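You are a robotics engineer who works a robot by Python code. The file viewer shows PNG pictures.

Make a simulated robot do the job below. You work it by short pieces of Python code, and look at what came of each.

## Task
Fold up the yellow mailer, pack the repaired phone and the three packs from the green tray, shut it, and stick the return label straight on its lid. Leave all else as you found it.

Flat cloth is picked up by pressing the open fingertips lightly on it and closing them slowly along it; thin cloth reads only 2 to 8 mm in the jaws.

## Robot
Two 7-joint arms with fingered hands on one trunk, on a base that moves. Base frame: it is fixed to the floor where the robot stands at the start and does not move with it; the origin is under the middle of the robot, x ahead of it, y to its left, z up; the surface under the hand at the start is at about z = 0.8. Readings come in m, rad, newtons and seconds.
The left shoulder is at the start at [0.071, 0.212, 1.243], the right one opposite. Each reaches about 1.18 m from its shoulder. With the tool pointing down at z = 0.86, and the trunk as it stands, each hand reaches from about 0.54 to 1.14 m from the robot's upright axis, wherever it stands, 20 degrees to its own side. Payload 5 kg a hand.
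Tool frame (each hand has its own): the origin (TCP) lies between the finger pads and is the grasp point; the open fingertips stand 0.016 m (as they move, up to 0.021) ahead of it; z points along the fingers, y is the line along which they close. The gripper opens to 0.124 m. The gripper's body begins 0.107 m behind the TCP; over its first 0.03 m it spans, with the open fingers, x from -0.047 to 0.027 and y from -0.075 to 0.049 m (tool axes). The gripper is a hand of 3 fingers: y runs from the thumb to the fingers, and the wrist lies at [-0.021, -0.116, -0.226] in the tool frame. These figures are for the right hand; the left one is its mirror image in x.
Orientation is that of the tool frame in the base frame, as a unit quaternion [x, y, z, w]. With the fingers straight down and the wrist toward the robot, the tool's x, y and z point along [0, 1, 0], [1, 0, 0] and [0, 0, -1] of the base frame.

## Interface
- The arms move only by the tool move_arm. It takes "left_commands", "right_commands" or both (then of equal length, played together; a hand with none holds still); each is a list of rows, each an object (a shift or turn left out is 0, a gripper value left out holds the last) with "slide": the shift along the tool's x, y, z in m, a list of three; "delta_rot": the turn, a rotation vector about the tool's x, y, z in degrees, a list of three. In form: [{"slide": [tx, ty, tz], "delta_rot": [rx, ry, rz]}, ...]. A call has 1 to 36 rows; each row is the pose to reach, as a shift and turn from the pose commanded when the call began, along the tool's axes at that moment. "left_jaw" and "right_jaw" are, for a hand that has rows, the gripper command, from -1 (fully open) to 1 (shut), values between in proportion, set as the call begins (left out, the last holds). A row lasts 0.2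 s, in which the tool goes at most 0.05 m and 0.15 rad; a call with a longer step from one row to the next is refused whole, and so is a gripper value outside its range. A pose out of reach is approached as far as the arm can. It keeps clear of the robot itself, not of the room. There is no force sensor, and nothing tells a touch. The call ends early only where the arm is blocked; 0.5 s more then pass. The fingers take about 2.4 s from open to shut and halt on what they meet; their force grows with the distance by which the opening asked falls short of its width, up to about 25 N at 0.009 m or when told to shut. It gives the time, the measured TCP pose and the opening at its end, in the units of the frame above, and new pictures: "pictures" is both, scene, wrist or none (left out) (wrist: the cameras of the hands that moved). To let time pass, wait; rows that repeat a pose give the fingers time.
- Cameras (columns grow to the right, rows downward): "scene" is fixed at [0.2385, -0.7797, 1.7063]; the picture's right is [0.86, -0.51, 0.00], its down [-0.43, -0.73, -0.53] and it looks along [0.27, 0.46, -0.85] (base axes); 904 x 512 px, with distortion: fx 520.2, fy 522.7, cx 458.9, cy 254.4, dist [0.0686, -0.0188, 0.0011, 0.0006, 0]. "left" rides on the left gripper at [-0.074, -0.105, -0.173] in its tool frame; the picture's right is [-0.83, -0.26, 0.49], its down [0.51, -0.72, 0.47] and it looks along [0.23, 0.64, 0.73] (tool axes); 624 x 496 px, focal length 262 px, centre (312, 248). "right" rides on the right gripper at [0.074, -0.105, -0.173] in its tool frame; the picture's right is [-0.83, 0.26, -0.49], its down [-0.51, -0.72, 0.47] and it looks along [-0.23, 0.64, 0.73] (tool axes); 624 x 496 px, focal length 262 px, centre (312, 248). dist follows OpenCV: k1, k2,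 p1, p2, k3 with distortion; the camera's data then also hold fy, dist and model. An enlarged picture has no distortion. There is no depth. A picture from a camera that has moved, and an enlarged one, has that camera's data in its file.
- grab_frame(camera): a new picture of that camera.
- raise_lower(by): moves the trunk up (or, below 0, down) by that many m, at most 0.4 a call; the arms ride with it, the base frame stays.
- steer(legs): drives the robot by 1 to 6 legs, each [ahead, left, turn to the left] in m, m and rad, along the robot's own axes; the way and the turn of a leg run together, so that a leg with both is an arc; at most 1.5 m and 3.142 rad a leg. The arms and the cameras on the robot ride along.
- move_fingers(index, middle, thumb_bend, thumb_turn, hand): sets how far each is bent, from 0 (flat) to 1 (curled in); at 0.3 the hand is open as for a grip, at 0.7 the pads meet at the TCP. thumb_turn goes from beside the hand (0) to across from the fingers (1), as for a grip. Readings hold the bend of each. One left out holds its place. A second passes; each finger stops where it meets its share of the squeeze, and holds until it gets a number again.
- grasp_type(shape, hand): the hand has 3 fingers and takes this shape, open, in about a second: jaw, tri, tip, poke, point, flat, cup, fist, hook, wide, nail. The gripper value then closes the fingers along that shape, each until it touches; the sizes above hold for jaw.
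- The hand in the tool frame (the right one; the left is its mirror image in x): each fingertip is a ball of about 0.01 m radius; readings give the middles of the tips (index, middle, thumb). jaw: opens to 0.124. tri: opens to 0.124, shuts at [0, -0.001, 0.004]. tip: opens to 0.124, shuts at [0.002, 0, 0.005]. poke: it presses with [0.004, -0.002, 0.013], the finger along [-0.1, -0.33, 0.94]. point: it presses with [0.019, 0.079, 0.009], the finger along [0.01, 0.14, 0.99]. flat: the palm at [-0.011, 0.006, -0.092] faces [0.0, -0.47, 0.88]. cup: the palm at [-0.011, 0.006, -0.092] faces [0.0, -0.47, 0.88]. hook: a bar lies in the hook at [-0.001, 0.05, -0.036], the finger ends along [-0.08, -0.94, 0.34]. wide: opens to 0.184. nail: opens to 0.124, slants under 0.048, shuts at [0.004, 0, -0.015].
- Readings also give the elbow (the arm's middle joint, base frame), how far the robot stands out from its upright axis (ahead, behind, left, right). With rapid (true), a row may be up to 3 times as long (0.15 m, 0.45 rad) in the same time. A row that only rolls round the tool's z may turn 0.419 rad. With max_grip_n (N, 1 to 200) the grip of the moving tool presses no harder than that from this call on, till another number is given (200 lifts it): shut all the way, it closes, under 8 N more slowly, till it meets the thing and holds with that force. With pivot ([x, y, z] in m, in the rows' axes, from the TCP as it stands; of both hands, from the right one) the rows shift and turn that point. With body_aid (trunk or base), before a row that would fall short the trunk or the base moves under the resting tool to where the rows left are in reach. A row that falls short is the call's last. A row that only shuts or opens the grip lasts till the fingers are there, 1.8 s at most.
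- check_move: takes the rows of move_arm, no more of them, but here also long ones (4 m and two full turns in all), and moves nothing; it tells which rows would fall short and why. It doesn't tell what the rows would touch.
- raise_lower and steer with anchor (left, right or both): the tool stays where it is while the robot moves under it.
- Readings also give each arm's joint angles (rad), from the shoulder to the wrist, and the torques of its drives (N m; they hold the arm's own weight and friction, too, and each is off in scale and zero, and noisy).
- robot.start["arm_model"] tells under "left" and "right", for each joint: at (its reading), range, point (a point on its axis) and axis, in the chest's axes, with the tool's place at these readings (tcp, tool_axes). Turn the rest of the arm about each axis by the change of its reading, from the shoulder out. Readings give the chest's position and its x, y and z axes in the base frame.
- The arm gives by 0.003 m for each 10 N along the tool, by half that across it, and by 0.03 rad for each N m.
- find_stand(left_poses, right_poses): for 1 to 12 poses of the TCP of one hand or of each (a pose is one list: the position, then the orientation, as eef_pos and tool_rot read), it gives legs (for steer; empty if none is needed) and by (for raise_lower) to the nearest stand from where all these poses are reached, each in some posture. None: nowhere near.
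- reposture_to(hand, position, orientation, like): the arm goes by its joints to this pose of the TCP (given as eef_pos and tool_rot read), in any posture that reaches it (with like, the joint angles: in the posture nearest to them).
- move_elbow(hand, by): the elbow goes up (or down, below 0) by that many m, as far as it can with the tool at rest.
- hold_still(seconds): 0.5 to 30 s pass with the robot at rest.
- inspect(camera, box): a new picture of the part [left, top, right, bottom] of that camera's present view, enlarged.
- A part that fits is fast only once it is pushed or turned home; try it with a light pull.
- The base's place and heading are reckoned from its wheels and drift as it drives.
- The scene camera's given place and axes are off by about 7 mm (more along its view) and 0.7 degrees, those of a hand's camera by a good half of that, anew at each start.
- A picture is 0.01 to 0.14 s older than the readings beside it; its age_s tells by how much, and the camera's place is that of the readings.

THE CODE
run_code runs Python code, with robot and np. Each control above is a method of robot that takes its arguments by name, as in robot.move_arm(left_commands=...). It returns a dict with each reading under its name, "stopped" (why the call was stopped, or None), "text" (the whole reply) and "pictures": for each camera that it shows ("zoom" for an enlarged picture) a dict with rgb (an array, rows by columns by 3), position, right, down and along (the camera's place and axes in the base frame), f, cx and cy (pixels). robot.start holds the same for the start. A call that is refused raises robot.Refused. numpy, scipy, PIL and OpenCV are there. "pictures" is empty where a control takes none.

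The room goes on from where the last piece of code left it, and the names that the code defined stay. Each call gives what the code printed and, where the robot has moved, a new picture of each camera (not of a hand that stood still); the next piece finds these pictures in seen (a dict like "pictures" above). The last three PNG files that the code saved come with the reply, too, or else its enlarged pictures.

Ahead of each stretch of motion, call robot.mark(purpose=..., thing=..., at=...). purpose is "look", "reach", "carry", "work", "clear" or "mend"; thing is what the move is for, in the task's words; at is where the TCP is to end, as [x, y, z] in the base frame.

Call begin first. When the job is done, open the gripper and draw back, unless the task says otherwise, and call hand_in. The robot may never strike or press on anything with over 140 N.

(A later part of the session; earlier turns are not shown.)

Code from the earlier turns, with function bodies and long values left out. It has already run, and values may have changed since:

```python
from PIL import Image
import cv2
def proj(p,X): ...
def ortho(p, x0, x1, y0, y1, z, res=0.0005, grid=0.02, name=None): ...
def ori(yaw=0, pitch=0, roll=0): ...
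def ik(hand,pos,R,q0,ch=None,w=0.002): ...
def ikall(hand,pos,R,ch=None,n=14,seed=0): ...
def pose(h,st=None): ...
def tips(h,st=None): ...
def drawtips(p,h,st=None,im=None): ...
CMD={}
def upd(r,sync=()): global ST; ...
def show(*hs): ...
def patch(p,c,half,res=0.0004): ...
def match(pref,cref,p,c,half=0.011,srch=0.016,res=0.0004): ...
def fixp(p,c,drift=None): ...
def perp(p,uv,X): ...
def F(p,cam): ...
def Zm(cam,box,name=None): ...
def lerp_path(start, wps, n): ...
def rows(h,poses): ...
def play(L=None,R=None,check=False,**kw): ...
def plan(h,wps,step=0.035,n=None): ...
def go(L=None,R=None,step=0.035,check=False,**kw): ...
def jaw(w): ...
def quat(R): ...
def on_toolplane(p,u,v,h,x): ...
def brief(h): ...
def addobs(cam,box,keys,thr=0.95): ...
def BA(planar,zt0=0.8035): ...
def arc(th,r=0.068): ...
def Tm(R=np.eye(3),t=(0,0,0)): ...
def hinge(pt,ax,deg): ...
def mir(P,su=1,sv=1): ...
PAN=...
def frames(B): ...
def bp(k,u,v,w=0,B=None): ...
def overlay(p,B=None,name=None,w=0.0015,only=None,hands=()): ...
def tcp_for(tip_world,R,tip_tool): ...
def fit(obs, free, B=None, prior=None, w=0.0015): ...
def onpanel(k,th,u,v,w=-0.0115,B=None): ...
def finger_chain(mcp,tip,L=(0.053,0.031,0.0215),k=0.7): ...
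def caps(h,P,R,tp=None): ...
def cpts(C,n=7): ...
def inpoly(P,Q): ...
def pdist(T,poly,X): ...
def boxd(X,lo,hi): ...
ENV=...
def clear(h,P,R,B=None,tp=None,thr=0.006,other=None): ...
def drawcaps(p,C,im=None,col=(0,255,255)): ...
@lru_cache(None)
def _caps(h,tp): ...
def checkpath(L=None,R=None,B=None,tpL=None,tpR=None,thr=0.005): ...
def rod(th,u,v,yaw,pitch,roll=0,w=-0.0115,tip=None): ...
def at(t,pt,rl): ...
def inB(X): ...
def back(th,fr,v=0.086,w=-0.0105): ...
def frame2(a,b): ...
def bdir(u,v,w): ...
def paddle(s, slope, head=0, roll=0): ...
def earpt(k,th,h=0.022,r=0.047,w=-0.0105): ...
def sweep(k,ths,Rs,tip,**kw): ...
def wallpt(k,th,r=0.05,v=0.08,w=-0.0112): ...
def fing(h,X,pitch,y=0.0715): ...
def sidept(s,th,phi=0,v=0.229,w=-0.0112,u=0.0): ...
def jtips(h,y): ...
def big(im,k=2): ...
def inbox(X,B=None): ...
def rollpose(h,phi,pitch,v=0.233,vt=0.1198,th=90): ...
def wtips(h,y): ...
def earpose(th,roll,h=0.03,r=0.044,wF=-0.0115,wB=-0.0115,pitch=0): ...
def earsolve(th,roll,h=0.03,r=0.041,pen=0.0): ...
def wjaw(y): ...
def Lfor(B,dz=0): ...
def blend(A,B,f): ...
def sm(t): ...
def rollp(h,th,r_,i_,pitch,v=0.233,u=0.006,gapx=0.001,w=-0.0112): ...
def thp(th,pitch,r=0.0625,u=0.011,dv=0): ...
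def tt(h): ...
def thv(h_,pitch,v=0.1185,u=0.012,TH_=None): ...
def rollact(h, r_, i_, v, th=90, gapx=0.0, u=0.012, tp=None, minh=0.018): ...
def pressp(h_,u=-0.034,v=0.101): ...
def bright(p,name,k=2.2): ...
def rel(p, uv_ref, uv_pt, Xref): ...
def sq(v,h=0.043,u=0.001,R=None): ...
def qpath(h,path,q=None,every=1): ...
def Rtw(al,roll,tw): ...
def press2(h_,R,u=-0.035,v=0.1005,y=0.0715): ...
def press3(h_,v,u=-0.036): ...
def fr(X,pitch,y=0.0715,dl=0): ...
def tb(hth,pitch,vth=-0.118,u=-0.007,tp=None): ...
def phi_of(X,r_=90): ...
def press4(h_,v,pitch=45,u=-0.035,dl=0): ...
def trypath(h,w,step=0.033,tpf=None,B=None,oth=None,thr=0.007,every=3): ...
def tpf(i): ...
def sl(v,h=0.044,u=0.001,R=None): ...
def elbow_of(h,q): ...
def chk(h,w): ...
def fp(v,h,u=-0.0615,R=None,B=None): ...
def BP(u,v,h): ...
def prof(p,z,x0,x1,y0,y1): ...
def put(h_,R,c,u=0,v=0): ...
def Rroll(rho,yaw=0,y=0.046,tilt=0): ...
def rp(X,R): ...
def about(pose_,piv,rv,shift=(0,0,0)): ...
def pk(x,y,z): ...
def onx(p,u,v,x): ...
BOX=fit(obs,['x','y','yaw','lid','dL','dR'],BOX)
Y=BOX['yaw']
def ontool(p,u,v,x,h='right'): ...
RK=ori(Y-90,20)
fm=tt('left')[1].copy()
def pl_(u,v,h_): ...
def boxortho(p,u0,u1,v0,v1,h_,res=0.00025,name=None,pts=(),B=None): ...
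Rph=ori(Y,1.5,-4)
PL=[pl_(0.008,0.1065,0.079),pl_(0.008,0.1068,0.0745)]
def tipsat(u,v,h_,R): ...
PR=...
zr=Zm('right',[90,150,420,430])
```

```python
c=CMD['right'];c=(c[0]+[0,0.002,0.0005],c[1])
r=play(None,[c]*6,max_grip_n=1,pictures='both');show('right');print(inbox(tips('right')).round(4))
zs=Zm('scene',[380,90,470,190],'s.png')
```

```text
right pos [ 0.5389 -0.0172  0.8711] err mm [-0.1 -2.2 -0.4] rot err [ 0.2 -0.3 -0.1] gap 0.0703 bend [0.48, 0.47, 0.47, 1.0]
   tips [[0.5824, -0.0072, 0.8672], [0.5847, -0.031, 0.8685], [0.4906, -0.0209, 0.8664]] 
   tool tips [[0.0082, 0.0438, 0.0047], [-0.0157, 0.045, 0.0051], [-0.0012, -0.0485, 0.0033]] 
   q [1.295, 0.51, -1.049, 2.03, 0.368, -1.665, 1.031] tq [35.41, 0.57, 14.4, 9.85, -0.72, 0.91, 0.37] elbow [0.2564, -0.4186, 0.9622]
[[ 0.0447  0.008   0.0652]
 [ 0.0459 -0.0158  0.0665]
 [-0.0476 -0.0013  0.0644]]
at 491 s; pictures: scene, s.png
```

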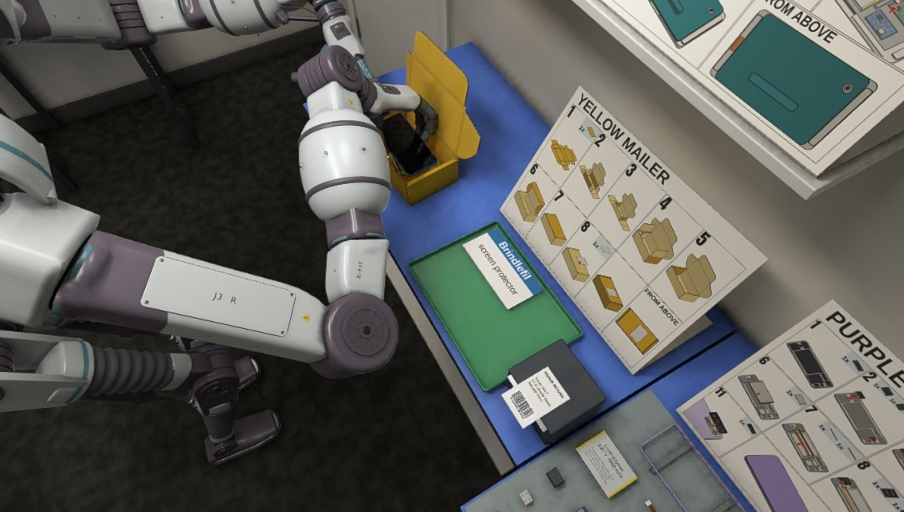

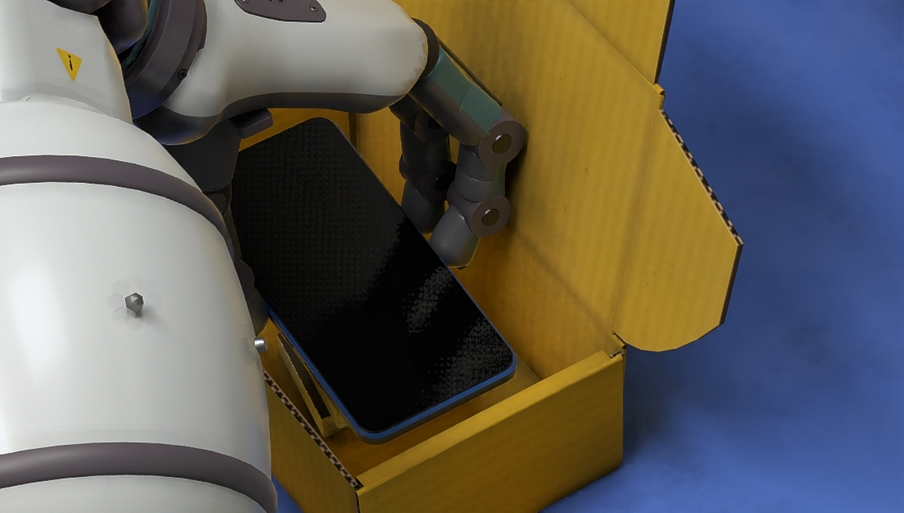

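```python
import inspect as _i
print(BOX)
show('right'); show('left')
ps=F(robot.grab_frame(camera='scene'),'scene') if False else None
```

```text
{'x': 0.5381598387154871, 'y': -0.017377613669488166, 'z': 0.802, 'yaw': 2.697251667034042, 'rx': 0, 'ry': 0, 'F': 90, 'B': 90, 'lid': -3.3678797580848094, 'tuck': 0.0, 'eFL': 90, 'eBL': 90, 'oL': 90, 'rL': 90, 'iL': 90, 'dL': -24.319834889600042, 'eFR': 90, 'eBR': 90, 'oR': 90, 'rR': 90, 'iR': 90, 'dR': -0.9633329265037661}
right pos [ 0.5389 -0.0172  0.8711] err mm [-0.1 -2.2 -0.4] rot err [ 0.2 -0.3 -0.1] gap 0.0703 bend [0.48, 0.47, 0.47, 1.0]
   tips [[0.5824, -0.0072, 0.8672], [0.5847, -0.031, 0.8685], [0.4906, -0.0209, 0.8664]] 
   tool tips [[0.0082, 0.0438, 0.0047], [-0.0157, 0.045, 0.0051], [-0.0012, -0.0485, 0.0033]] 
   q [1.295, 0.51, -1.049, 2.03, 0.368, -1.665, 1.031] tq [35.41, 0.57, 14.4, 9.85, -0.72, 0.91, 0.37] elbow [0.2564, -0.4186, 0.9622]
left pos [0.5204 0.1842 0.8401] err mm [-1.2 -0.3  0.6] rot err [-0.5 -0.  -0. ] gap 0.196 bend [0.2, 0.15, 0.0, 0.43]
   tips [[0.5133, 0.1021, 0.8752], [0.5407, 0.0902, 0.8773], [0.4105, 0.2854, 0.873]] 
   tool tips [[-0.0109, 0.0888, -0.0043], [0.0159, 0.1019, -0.0016], [-0.1051, -0.088, -0.068]] 
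   q [0.995, 0.794, -0.548, 1.669, 1.819, -1.253, -1.141] tq [32.58, 10.99, 12.72, 9.53, 1.44, 0.46, -0.22] elbow [0.1271, 0.5408, 0.957]
at 491 s; pictures: none, as the robot has not moved
```

```python
a=Zm('scene',[370,40,640,260],'a.png')
b=robot.grab_frame(camera='right'); 
```

```text
at 491 s; pictures: a.png
```

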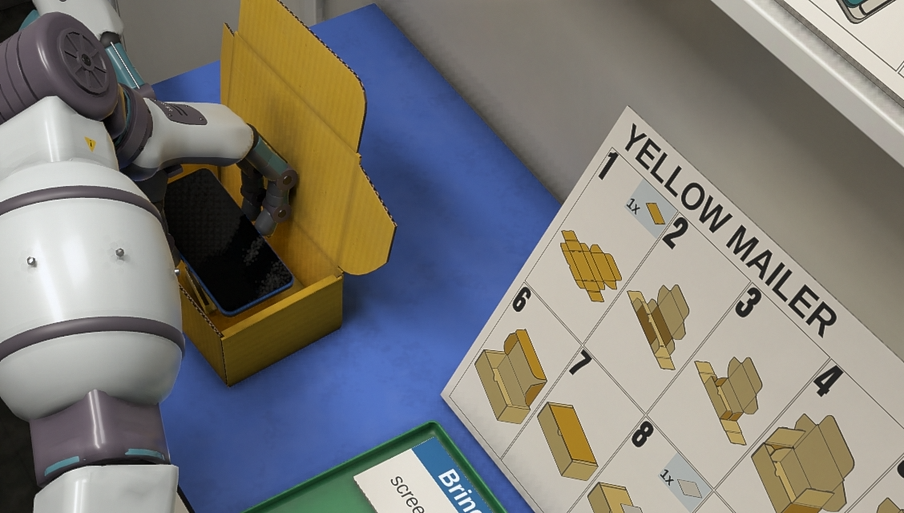

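```python
a=Zm('right',[100,80,524,420],'a.png')
b=Zm('left',[100,60,524,400],'b.png')
c=Zm('scene',[0,0,904,512],'c.png')
```

```text
at 491 s; pictures: a.png, b.png, c.png
```

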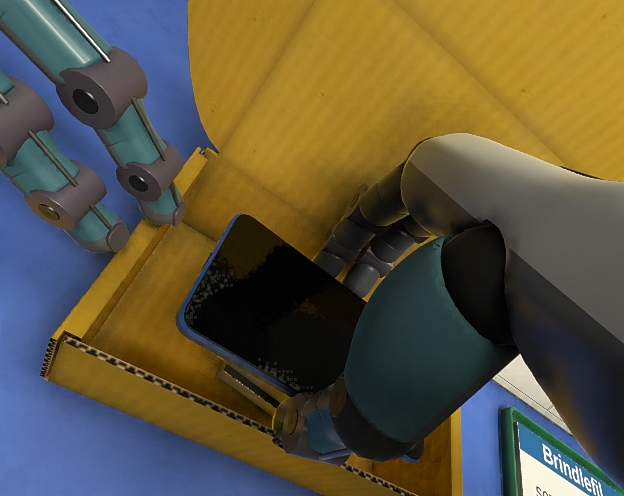

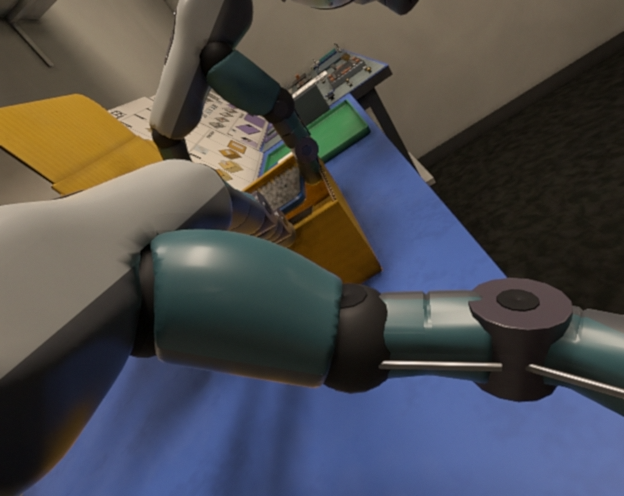

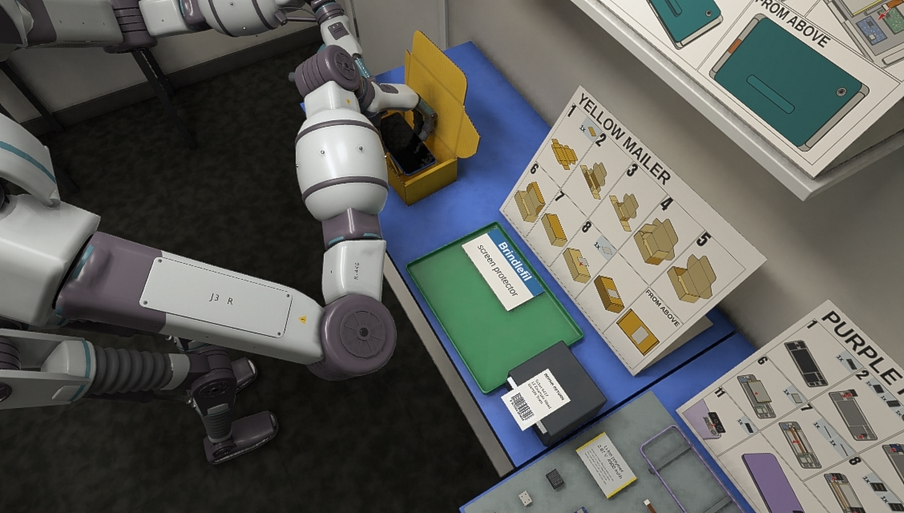

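```python
robot.mark(purpose='carry',thing='repaired phone',at=[float(x) for x in CMD['right'][0]])
r=play(None,[CMD['right']]*2,right_jaw=wjaw(0.0473))
show('right')
a=Zm('right',[100,80,524,420],'a.png')
b=Zm('scene',[370,40,640,260],'b.png')
```

```text
right pos [ 0.5386 -0.0168  0.8711] err mm [-0.4 -1.8 -0.4] rot err [ 0.1 -0.2 -0.1] gap 0.0726 bend [0.47, 0.47, 0.46, 1.0]
   tips [[0.5838, -0.0068, 0.8667], [0.5846, -0.0307, 0.8677], [0.4912, -0.0207, 0.8658]] 
   tool tips [[0.0082, 0.0455, 0.0052], [-0.0157, 0.0452, 0.0058], [-0.0014, -0.0477, 0.004]] 
   q [1.295, 0.508, -1.049, 2.03, 0.37, -1.667, 1.031] tq [35.77, 1.79, 14.85, 9.8, -0.92, 0.69, 0.29] elbow [0.2564, -0.4186, 0.9622]
at 492 s; pictures: scene, a.png, b.png
```

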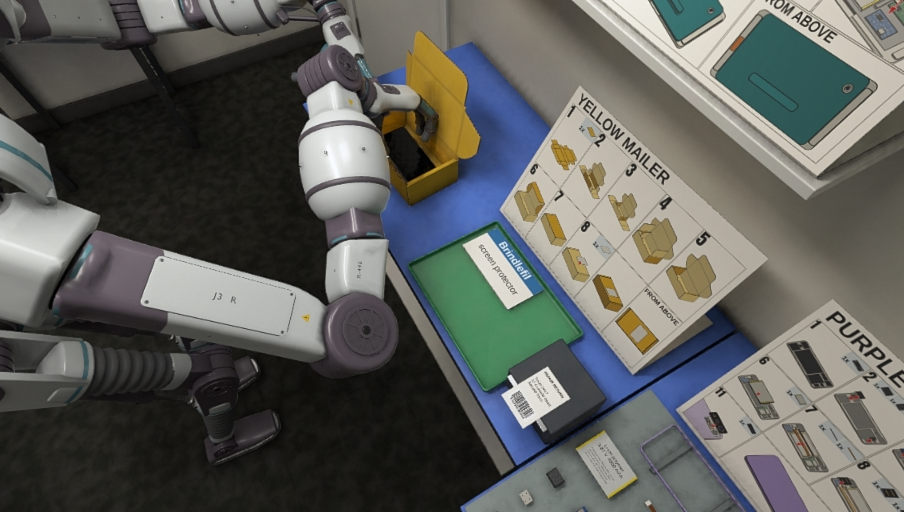

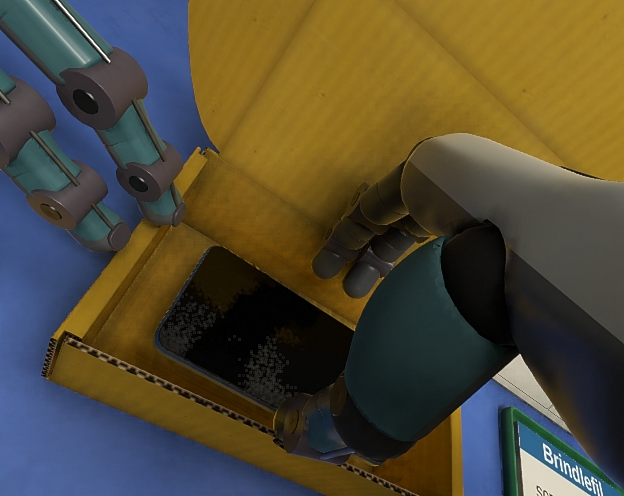

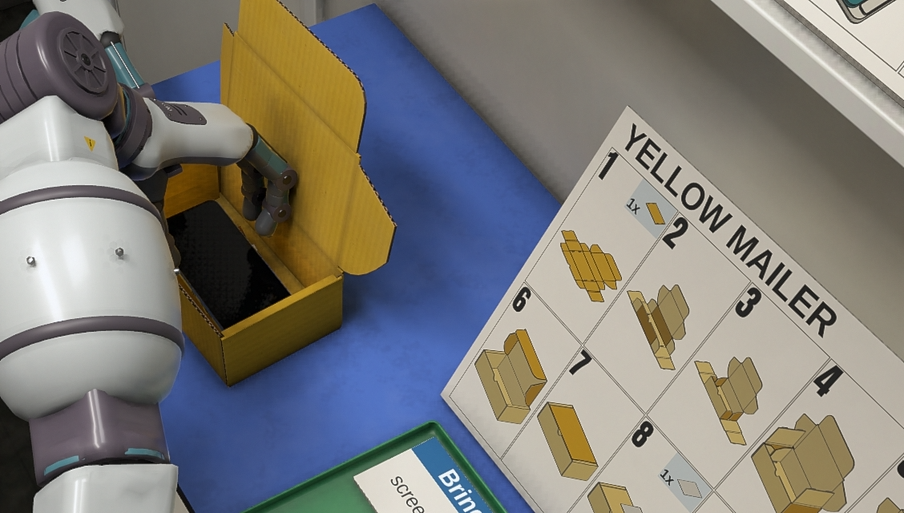

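```python
P0,Rr=CMD['right']
w=[(P0+[-0.001,0,0.015],Rr),(P0+[-0.012,0,0.045],ori(Y,5,-2)),(P0+[-0.04,-0.04,0.085],ori(Y,8,0))]
path=plan('right',w,step=0.025)
print(len(path)); 
robot.mark(purpose='clear',thing='repaired phone',at=[float(x) for x in w[-1][0]])
r=play(None,path,max_grip_n=25)
show('right')
a=Zm('right',[100,80,524,420],'a.png')
b=Zm('scene',[370,20,560,220],'b.png')
```

```text
5
right pos [ 0.4988 -0.0561  0.9551] err mm [-0.2 -1.1 -1.4] rot err [ 0.1 -0.2 -0.1] gap 0.0748 bend [0.46, 0.46, 0.46, 1.0]
   tips [[0.5442, -0.0458, 0.9564], [0.5469, -0.0697, 0.9565], [0.4526, -0.0582, 0.9441]] 
   tool tips [[0.0082, 0.0455, 0.0052], [-0.0158, 0.0471, 0.0054], [0.0, -0.0473, 0.0043]] 
   q [1.299, 0.637, -0.951, 2.271, 0.408, -1.703, 1.079] tq [34.44, 5.18, 15.07, 8.04, -1.36, 0.8, 0.38] elbow [0.2359, -0.4739, 0.9863]
at 493 s; pictures: scene, right, a.png, b.png
```

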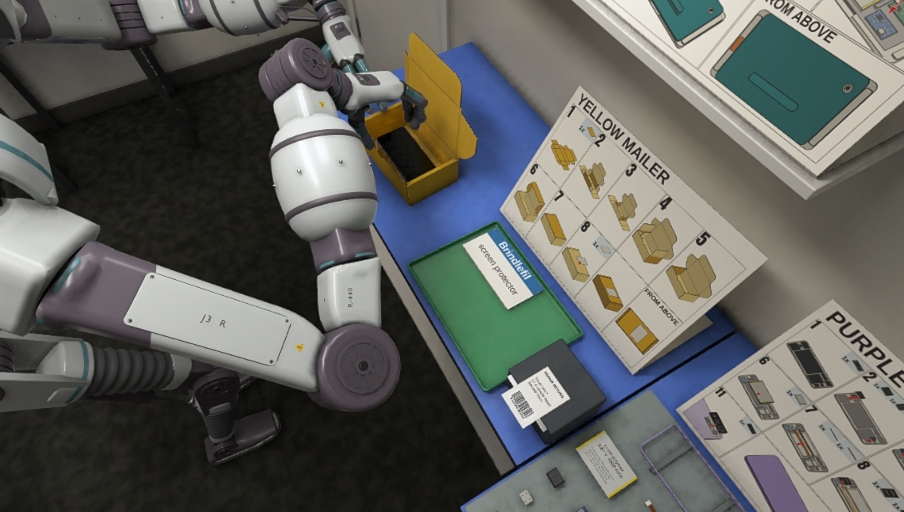

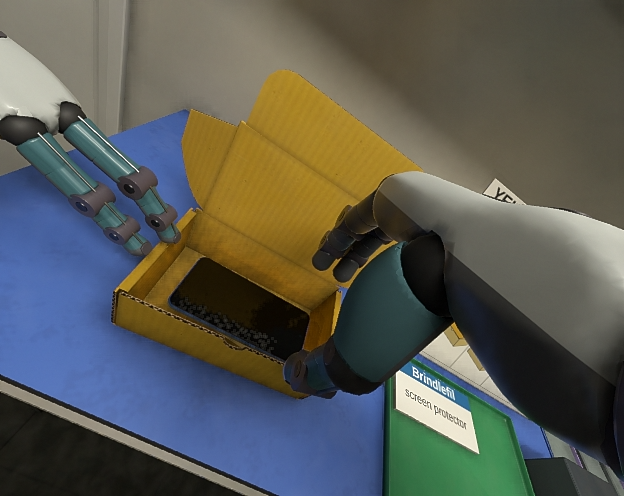

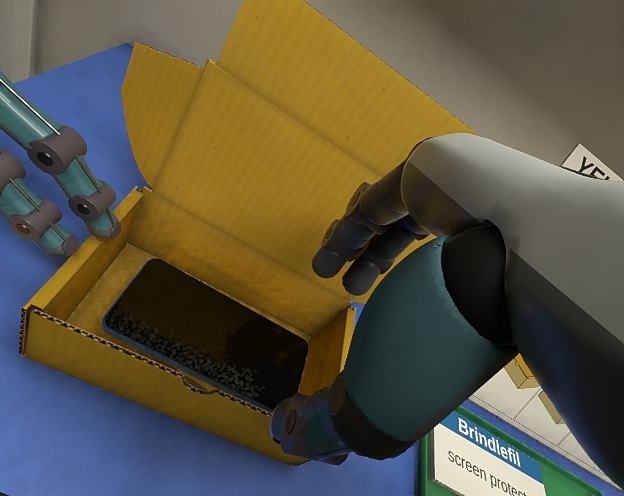

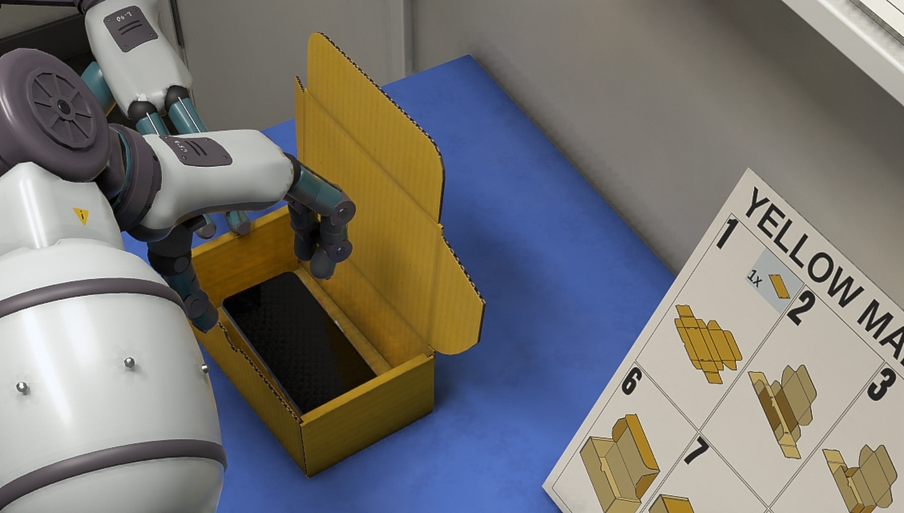

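```python
s1=Zm('scene',[400,130,490,210],'s1.png')
r1=Zm('right',[100,190,260,340],'r1.png')
r2=Zm('right',[250,260,400,410],'r2.png')
```

```text
at 493 s; pictures: s1.png, r1.png, r2.png
```

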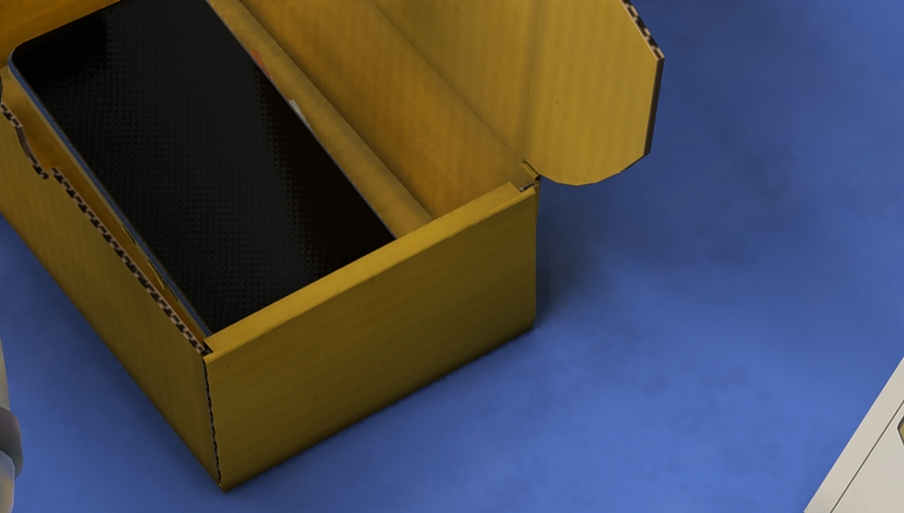

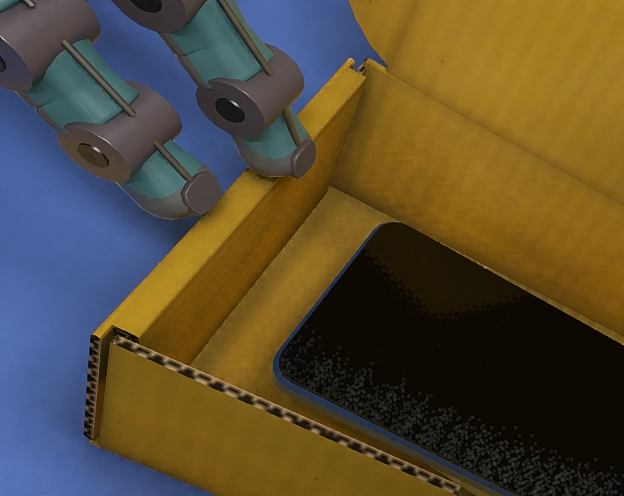

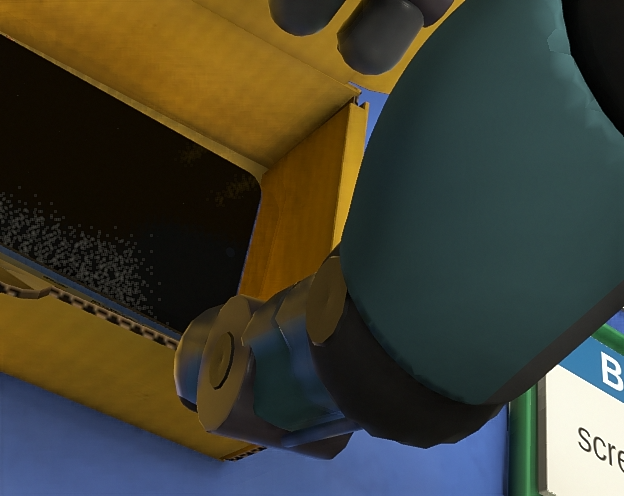

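```python
for k in PAN: print(k,PAN[k][0],PAN[k][1],PAN[k][2],np.round(PAN[k][3],4).tolist())
obs=[(s1,'oR',-0.063,-0.1065,224,490,-0.0015),(s1,'oR',-0.063,-0.1775,209,358,-0.0015),(s1,'oR',0.063,-0.1065,535,328,-0.0015),(s1,'oR',0.063,-0.1775,536,189,-0.0015),
(r1,'oL',-0.063,0.1065,85,436,-0.0015),(r1,'oL',-0.063,0.1775,91,336,-0.0015),(r1,'oL',0.063,0.1775,350,58,-0.0015),(r2,'oR',0.063,-0.1775,369,103,-0.0015)]
B2=fit(obs,['x','y','yaw'])
overlay(s1,B2,'a.png');overlay(r1,B2,'b.png');overlay(r2,B2,'c.png')
```

```text
base None None None [[-0.0615, -0.1075], [0.0615, -0.1075], [0.0615, 0.1075], [-0.0615, 0.1075]]
F base (-0.0615, 0, 0) (0, 1, 0) [[-0.0615, -0.105], [-0.1295, -0.105], [-0.1295, -0.01], [-0.1195, -0.005], [-0.1195, 0.005], [-0.1295, 0.01], [-0.1295, 0.105], [-0.0615, 0.105]]
B base (0.0615, 0, 0) (0, -1, 0) [[0.0615, -0.105], [0.1295, -0.105], [0.1295, 0.105], [0.0615, 0.105]]
lid B (0.1295, 0, 0) (0, -1, 0) [[0.1295, -0.0975], [0.2485, -0.0975], [0.2485, 0.0975], [0.1295, 0.0975]]
tuck lid (0.2485, 0, 0) (0, -1, 0) [[0.2485, -0.0925], [0.295, -0.0925], [0.305, -0.088], [0.3105, -0.076], [0.3105, 0.076], [0.305, 0.088], [0.295, 0.0925], [0.2485, 0.0925]]
eFL F (0, 0.105, 0) (1, 0, 0) [[-0.0645, 0.105], [-0.0645, 0.158], [-0.068, 0.162], [-0.112, 0.162], [-0.1255, 0.137], [-0.1275, 0.105]]
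eBL B (0, 0.105, 0) (1, 0, 0) [[0.0645, 0.105], [0.0645, 0.158], [0.068, 0.162], [0.112, 0.162], [0.1255, 0.137], [0.1275, 0.105]]
oL base (0, 0.1075, 0) (1, 0, 0) [[-0.063, 0.1075], [-0.063, 0.1765], [0.063, 0.1765], [0.063, 0.1075]]
rL oL (0, 0.1765, 0) (1, 0, 0) [[-0.0585, 0.1765], [-0.0585, 0.183], [0.0585, 0.183], [0.0585, 0.1765]]
iL rL (0, 0.183, 0) (1, 0, 0) [[-0.0585, 0.183], [-0.0555, 0.2485], [-0.044, 0.2485], [-0.042, 0.2515], [-0.022, 0.2515], [-0.02, 0.2485], [0.02, 0.2485], [0.022, 0.2515], [0.042, 0.2515], [0.044, 0.2485], [0.0555, 0.2485], [0.0585, 0.183]]
dL lid (0, 0.0975, 0) (1, 0, 0) [[0.132, 0.0975], [0.136, 0.113], [0.15, 0.131], [0.166, 0.146], [0.181, 0.156], [0.2215, 0.156], [0.2425, 0.0975]]
eFR F (0, -0.105, 0) (-1, 0, 0) [[-0.0645, -0.105], [-0.0645, -0.158], [-0.068, -0.162], [-0.112, -0.162], [-0.1255, -0.137], [-0.1275, -0.105]]
eBR B (0, -0.105, 0) (-1, 0, 0) [[0.0645, -0.105], [0.0645, -0.158], [0.068, -0.162], [0.112, -0.162], [0.1255, -0.137], [0.1275, -0.105]]
oR base (0, -0.1075, 0) (-1, 0, 0) [[-0.063, -0.1075], [-0.063, -0.1765], [0.063, -0.1765], [0.063, -0.1075]]
rR oR (0, -0.1765, 0) (-1, 0, 0) [[-0.0585, -0.1765], [-0.0585, -0.183], [0.0585, -0.183], [0.0585, -0.1765]]
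iR rR (0, -0.183, 0) (-1, 0, 0) [[-0.0585, -0.183], [-0.0555, -0.2485], [-0.044, -0.2485], [-0.042, -0.2515], [-0.022, -0.2515], [-0.02, -0.2485], [0.02, -0.2485], [0.022, -0.2515], [0.042, -0.2515], [0.044, -0.2485], [0.0555, -0.2485], [0.0585, -0.183]]
dR lid (0, -0.0975, 0) (-1, 0, 0) [[0.132, -0.0975], [0.136, -0.113], [0.15, -0.131], [0.166, -0.146], [0.181, -0.156], [0.2215, -0.156], [0.2425, -0.0975]]
{'x': 0.5431, 'y': -0.0167, 'yaw': 4.3011} res mm [0.8 1.7 1.  1.8 2.7 1.2 1.  0.9]
at 493 s; pictures: a.png, b.png, c.png
```

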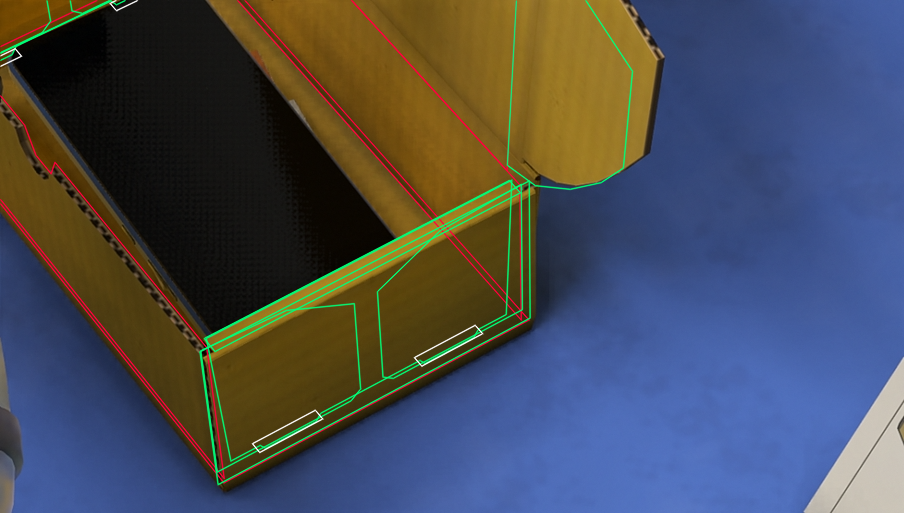

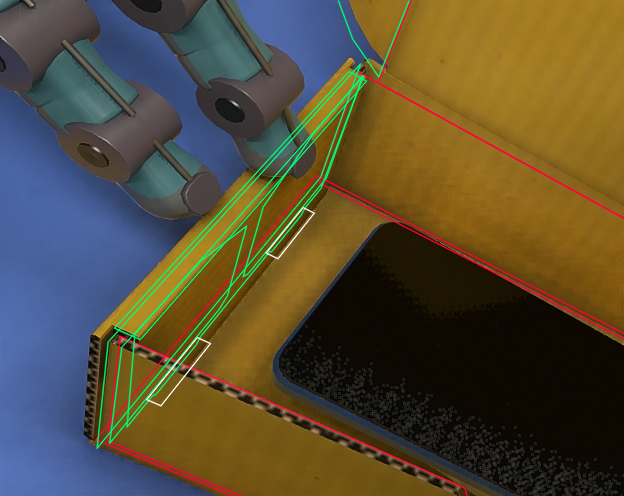

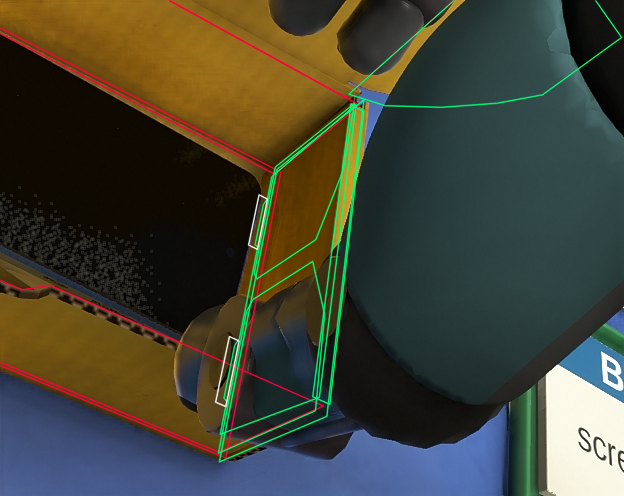

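```python
obs2=obs+[(b,'lid',0.2485,-0.0975,441,224,0),(b,'dR',0.2215,-0.156,484,300,0),(b,'dR',0.181,-0.156,479,342,0),(a,'lid',0.2485,0.0975,208,61,0),(a,'dL',0.2215,0.156,136,43,0),(a,'dL',0.181,0.156,122,87,0),
(s1,'B',0.1295,-0.105,541,178,-0.0015),(r1,'B',0.1295,0.105,368,59,-0.0015),(s1,'dR',0.2215,-0.156,658,57,0.0015),(s1,'dR',0.181,-0.156,644,155,0.0015)]
B3=fit(obs2,['x','y','yaw','B','lid','dL','dR'],B2)
BOX=B3;Y=BOX['yaw']
overlay(b,B3,'a.png',only=['lid','tuck','dL','dR','B','F']);overlay(a,B3,'b.png',only=['lid','tuck','dL','dR','B','F'])
sp=Zm('scene',[400,210,600,400])
ortho(sp,0.40,0.66,-0.60,-0.22,0.8098,res=0.0004,name='c.png');
```

```text
{'x': 0.5432, 'y': -0.0163, 'yaw': 4.3503, 'B': 85.2377, 'lid': -1.0816, 'dL': -25.2163, 'dR': -1.114} res mm [0.6 1.9 1.4 2.1 2.5 1.  0.7 1.1 3.  1.8 0.1 0.7 0.5 3.6 1.7 0.3 0.1 0.3]
at 493 s; pictures: a.png, b.png, c.png
```

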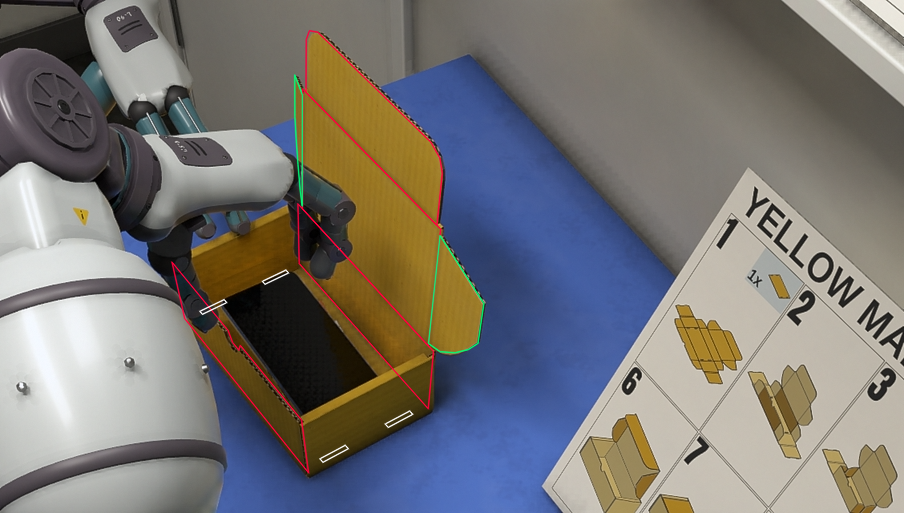

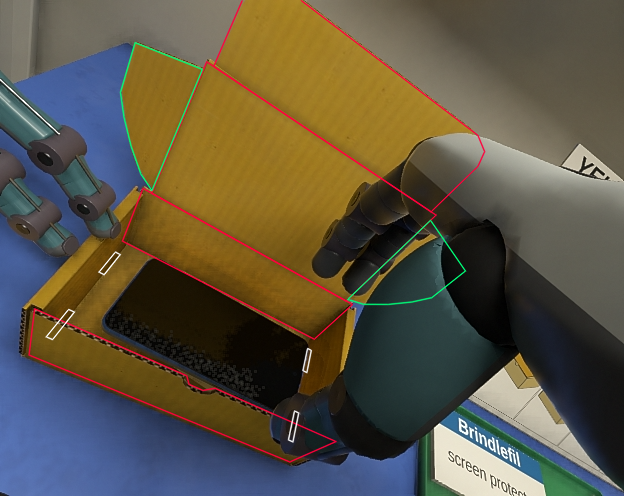

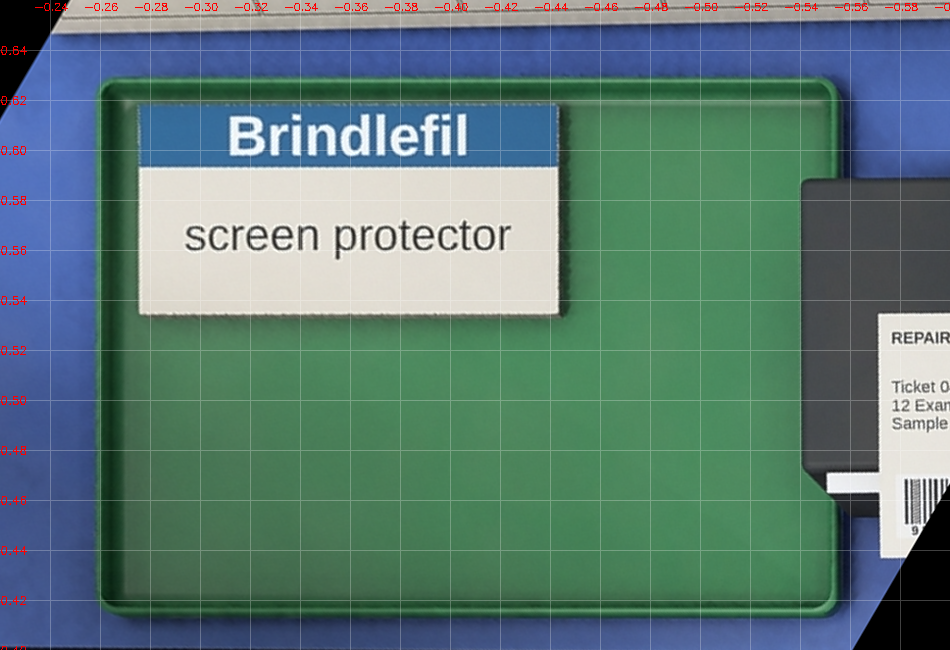

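```python
print({k:(np.round(v[0],3).tolist(),np.round(v[1],3).tolist()) for k,v in ENV.items()})
print([(c[0],round(c[3],3)) for c in caps('left',*CMD['left'])])
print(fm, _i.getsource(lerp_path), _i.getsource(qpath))
```

```text
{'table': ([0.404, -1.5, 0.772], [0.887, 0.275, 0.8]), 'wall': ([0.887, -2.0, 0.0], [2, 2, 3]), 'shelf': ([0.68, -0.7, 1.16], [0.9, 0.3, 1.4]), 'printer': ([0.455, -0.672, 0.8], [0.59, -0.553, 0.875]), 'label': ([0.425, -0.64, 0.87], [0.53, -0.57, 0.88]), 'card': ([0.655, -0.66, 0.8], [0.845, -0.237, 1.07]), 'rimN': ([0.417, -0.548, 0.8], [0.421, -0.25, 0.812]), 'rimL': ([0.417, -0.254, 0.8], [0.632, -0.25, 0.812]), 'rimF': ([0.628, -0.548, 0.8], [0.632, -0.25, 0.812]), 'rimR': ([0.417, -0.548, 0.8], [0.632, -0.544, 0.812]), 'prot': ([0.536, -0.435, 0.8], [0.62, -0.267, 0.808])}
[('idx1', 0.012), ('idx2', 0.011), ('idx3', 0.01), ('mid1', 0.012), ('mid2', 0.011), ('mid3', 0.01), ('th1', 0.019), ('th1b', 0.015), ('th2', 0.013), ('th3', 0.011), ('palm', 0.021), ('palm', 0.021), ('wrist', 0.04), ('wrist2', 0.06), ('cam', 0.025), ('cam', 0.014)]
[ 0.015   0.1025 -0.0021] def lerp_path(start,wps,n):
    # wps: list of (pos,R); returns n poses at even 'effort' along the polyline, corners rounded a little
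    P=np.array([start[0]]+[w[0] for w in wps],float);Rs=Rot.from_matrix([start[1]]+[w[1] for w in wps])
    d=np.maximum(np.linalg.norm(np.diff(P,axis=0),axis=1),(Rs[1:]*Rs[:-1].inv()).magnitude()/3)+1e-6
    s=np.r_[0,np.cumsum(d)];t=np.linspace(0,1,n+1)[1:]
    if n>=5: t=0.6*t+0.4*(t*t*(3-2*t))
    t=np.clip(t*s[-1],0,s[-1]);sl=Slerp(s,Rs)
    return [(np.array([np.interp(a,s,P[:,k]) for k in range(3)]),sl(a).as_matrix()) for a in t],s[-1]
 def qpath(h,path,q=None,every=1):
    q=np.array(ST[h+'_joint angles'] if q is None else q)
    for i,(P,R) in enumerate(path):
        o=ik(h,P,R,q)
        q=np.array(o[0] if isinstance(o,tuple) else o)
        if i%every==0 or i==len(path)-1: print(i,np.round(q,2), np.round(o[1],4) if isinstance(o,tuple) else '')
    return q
at 493 s; pictures: none, as the robot has not moved
```

```python
ENV['rimN']=([0.415,-0.557,0.8],[0.421,-0.258,0.8135]);ENV['rimL']=([0.415,-0.264,0.8],[0.632,-0.258,0.8135]);ENV['rimF']=([0.626,-0.557,0.8],[0.632,-0.258,0.8135]);ENV['rimR']=([0.415,-0.557,0.8],[0.632,-0.551,0.8135])
ENV={k:(np.array(v[0]),np.array(v[1])) for k,v in ENV.items() if k!='prot'}
fm=np.array([0.0155,0.102,-0.002])
def pkk(x,y,z,yaw,pit): 
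    R=ori(yaw,pit);return (tcp_for([x,y,z],R,fm),R)
wl=[pkk(0.538,0.07,0.915,-87,20),pkk(0.545,-0.12,0.92,-78,19),pkk(0.57,-0.29,0.89,-72,18),pkk(0.58,-0.345,0.835,-72,17)]
wr=[([0.49,-0.30,0.96],ori(0,6)),([0.505,-0.545,0.945],ori(0,3))]
L=plan('left',wl,n=16);R=plan('right',wr,n=15)
checkpath(L,R,thr=0.012)
play(L,R,check=True);
qpath('left',L,every=4);qpath('right',R,every=4)
```

```text
0 {'L': {'idx3~oL': 9.5, 'idx3~rL': 9.5, 'idx3~iL': 11.4}}
every row is in reach
left fingertips at the last pose, as now bent (base frame): [[0.551, -0.341, 0.832], [0.581, -0.345, 0.835], [0.404, -0.192, 0.842]]
right fingertips at the last pose, as now bent (base frame): [[0.551, -0.538, 0.941], [0.552, -0.561, 0.941], [0.457, -0.546, 0.937]]
0 [ 1.01  0.8  -0.55  1.71  1.81 -1.25 -1.09] 0.0
4 [ 1.06  0.71 -0.63  1.83  1.61 -1.14 -0.81] 0.0
8 [ 1.12  0.5  -0.77  1.87  1.26 -1.06 -0.48] 0.0
12 [ 1.15  0.27 -0.88  1.74  0.98 -1.02 -0.29] 0.0
15 [ 1.15  0.17 -0.93  1.59  0.93 -0.95 -0.33] 0.0
0 [ 1.29  0.68 -0.93  2.28  0.44 -1.69  1.07] 0.0
4 [ 1.19  0.97 -0.79  2.32  0.6  -1.49  1.01] 0.0
8 [ 1.07  1.33 -0.68  2.23  0.81 -1.14  0.9 ] 0.0
12 [ 1.01  1.53 -0.69  2.03  1.06 -0.84  0.66] 0.0
14 [ 1.    1.57 -0.7   1.94  1.17 -0.77  0.54] 0.0
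at 493 s; pictures: scene
```

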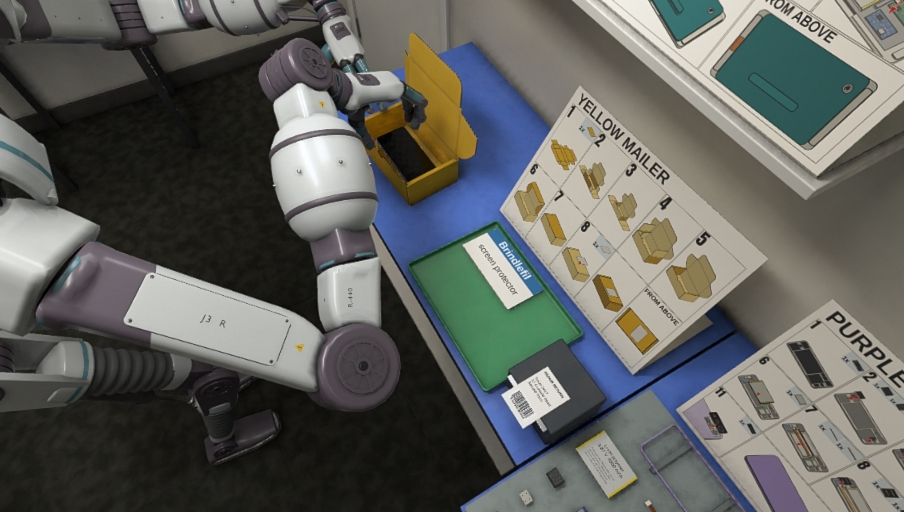

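```python
wl=[pkk(0.539,0.082,0.905,-87,20),pkk(0.54,0.03,0.92,-85,20),pkk(0.545,-0.12,0.92,-78,19),pkk(0.57,-0.29,0.89,-72,18),pkk(0.58,-0.345,0.83,-72,17)]
L=plan('left',wl,n=17);R=plan('right',wr,n=15)
checkpath(L,R,thr=0.008)
robot.mark(purpose='reach',thing='screen protector pack',at=[float(x) for x in L[-1][0]])
r=play(L,R,right_jaw=wjaw(0.059))
show('left','right')
b=Zm('right',[100,80,524,420],'b.png')
```

```text
left pos [ 0.5393 -0.2585  0.7967] err mm [ 4.  -0.9 -1.6] rot err [-0.1  0.1 -0.1] gap 0.196 bend [0.2, 0.16, 0.0, 0.43]
   tips [[0.5547, -0.3414, 0.8269], [0.5843, -0.3458, 0.8293], [0.4074, -0.1917, 0.8361]] 
   tool tips [[-0.0109, 0.0888, -0.0043], [0.0159, 0.1022, -0.0027], [-0.1051, -0.088, -0.068]] 
   q [1.154, 0.171, -0.946, 1.567, 0.942, -0.932, -0.335] tq [38.89, -10.41, 12.83, 13.97, 1.29, 2.32, -0.15] elbow [0.2416, 0.2635, 0.8911]
right pos [ 0.5045 -0.5445  0.9407] err mm [-0.5  0.5 -4.3] rot err [-0.  -0.1  0.2] gap 0.0985 bend [0.39, 0.39, 0.38, 0.99]
   tips [[0.5627, -0.5365, 0.9387], [0.562, -0.5594, 0.9393], [0.4442, -0.5444, 0.9331]] 
   tool tips [[0.0078, 0.058, 0.0051], [-0.0151, 0.0573, 0.0045], [0.0003, -0.0606, 0.0044]] 
   q [0.93, 1.567, -0.648, 1.936, 1.161, -0.764, 0.536] tq [18.42, 33.29, 19.93, 1.11, -0.39, 1.09, 0.29] elbow [-0.0407, -0.6888, 1.2371]
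at 497 s; pictures: scene, right, left, b.png
```

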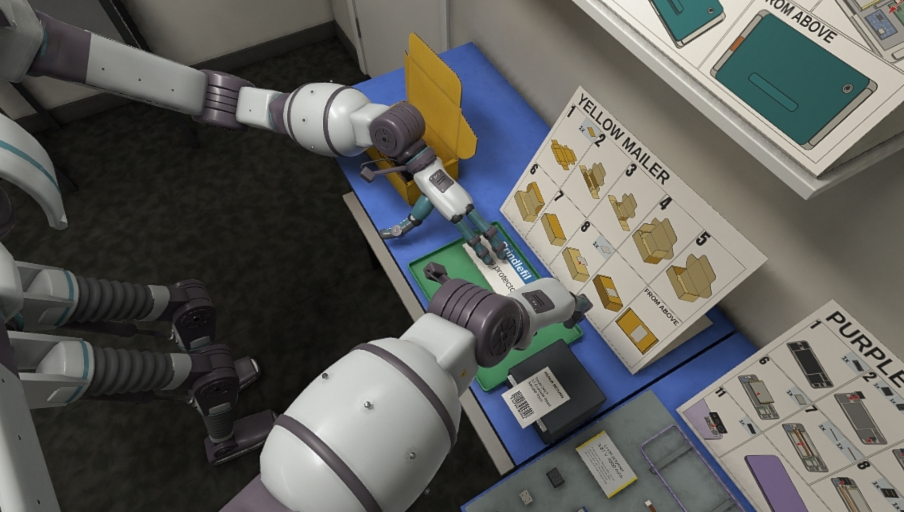

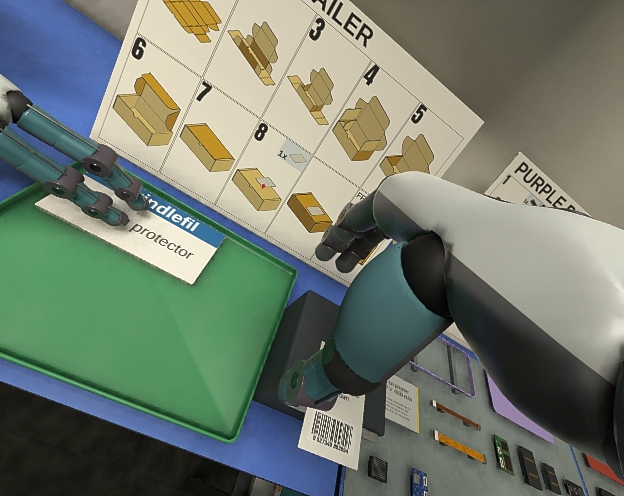

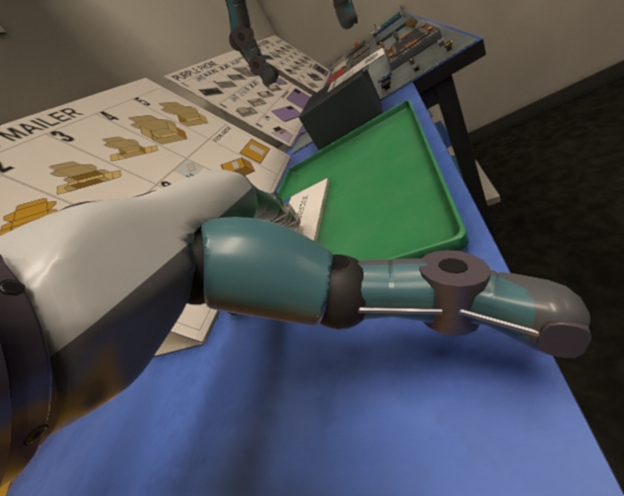

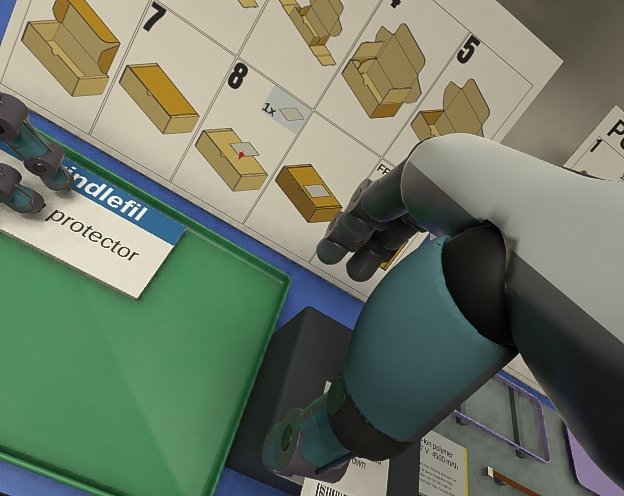

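```python
wl=[pkk(0.58,-0.345,0.8175,-72,17)]
L=plan('left',wl,n=2)
L+=[pkk(0.58-0.042*s,-0.345-0.098*t,0.8175,-72,17) for s,t in [(0.1,0.04),(0.3,0.16),(0.55,0.34),(0.8,0.54),(0.95,0.74),(1,0.9),(1,1)]]
robot.mark(purpose='work',thing='screen protector pack',at=[float(x) for x in L[-1][0]])
r=play(L,None)
show('left','right')
b=Zm('right',[0,150,340,450],'b.png')
ortho(b,0.42,0.64,-0.58,-0.32,0.8098,res=0.0004,name='c.png');
```

```text
left pos [ 0.494  -0.3566  0.7857] err mm [ 0.7 -1.  -0.1] rot err [-0.5  0.2  0. ] gap 0.1963 bend [0.2, 0.16, 0.0, 0.43]
   tips [[0.511, -0.4413, 0.8183], [0.5392, -0.4436, 0.8188], [0.362, -0.2898, 0.8248]] 
   tool tips [[-0.0102, 0.0916, -0.0054], [0.0159, 0.1022, -0.0027], [-0.1051, -0.088, -0.068]] 
   q [1.122, 0.019, -1.005, 1.51, 0.775, -0.908, -0.234] tq [37.13, -18.26, 11.02, 13.02, 0.96, 1.4, 0.02] elbow [0.2338, 0.1899, 0.8776]
right pos [ 0.5044 -0.5447  0.9407] err mm [-0.6  0.3 -4.3] rot err [-0.  -0.1  0.2] gap 0.0985 bend [0.39, 0.39, 0.38, 0.99]
   tips [[0.5626, -0.5367, 0.9387], [0.5619, -0.5596, 0.9393], [0.4441, -0.5446, 0.9331]] 
   tool tips [[0.0078, 0.058, 0.0051], [-0.0151, 0.0573, 0.0045], [0.0003, -0.0606, 0.0044]] 
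   q [0.93, 1.567, -0.648, 1.936, 1.161, -0.764, 0.536] tq [18.25, 34.0, 19.93, 1.24, -0.32, 1.25, 0.42] elbow [-0.0407, -0.6888, 1.2371]
at 500 s; pictures: scene, left, b.png, c.png
```

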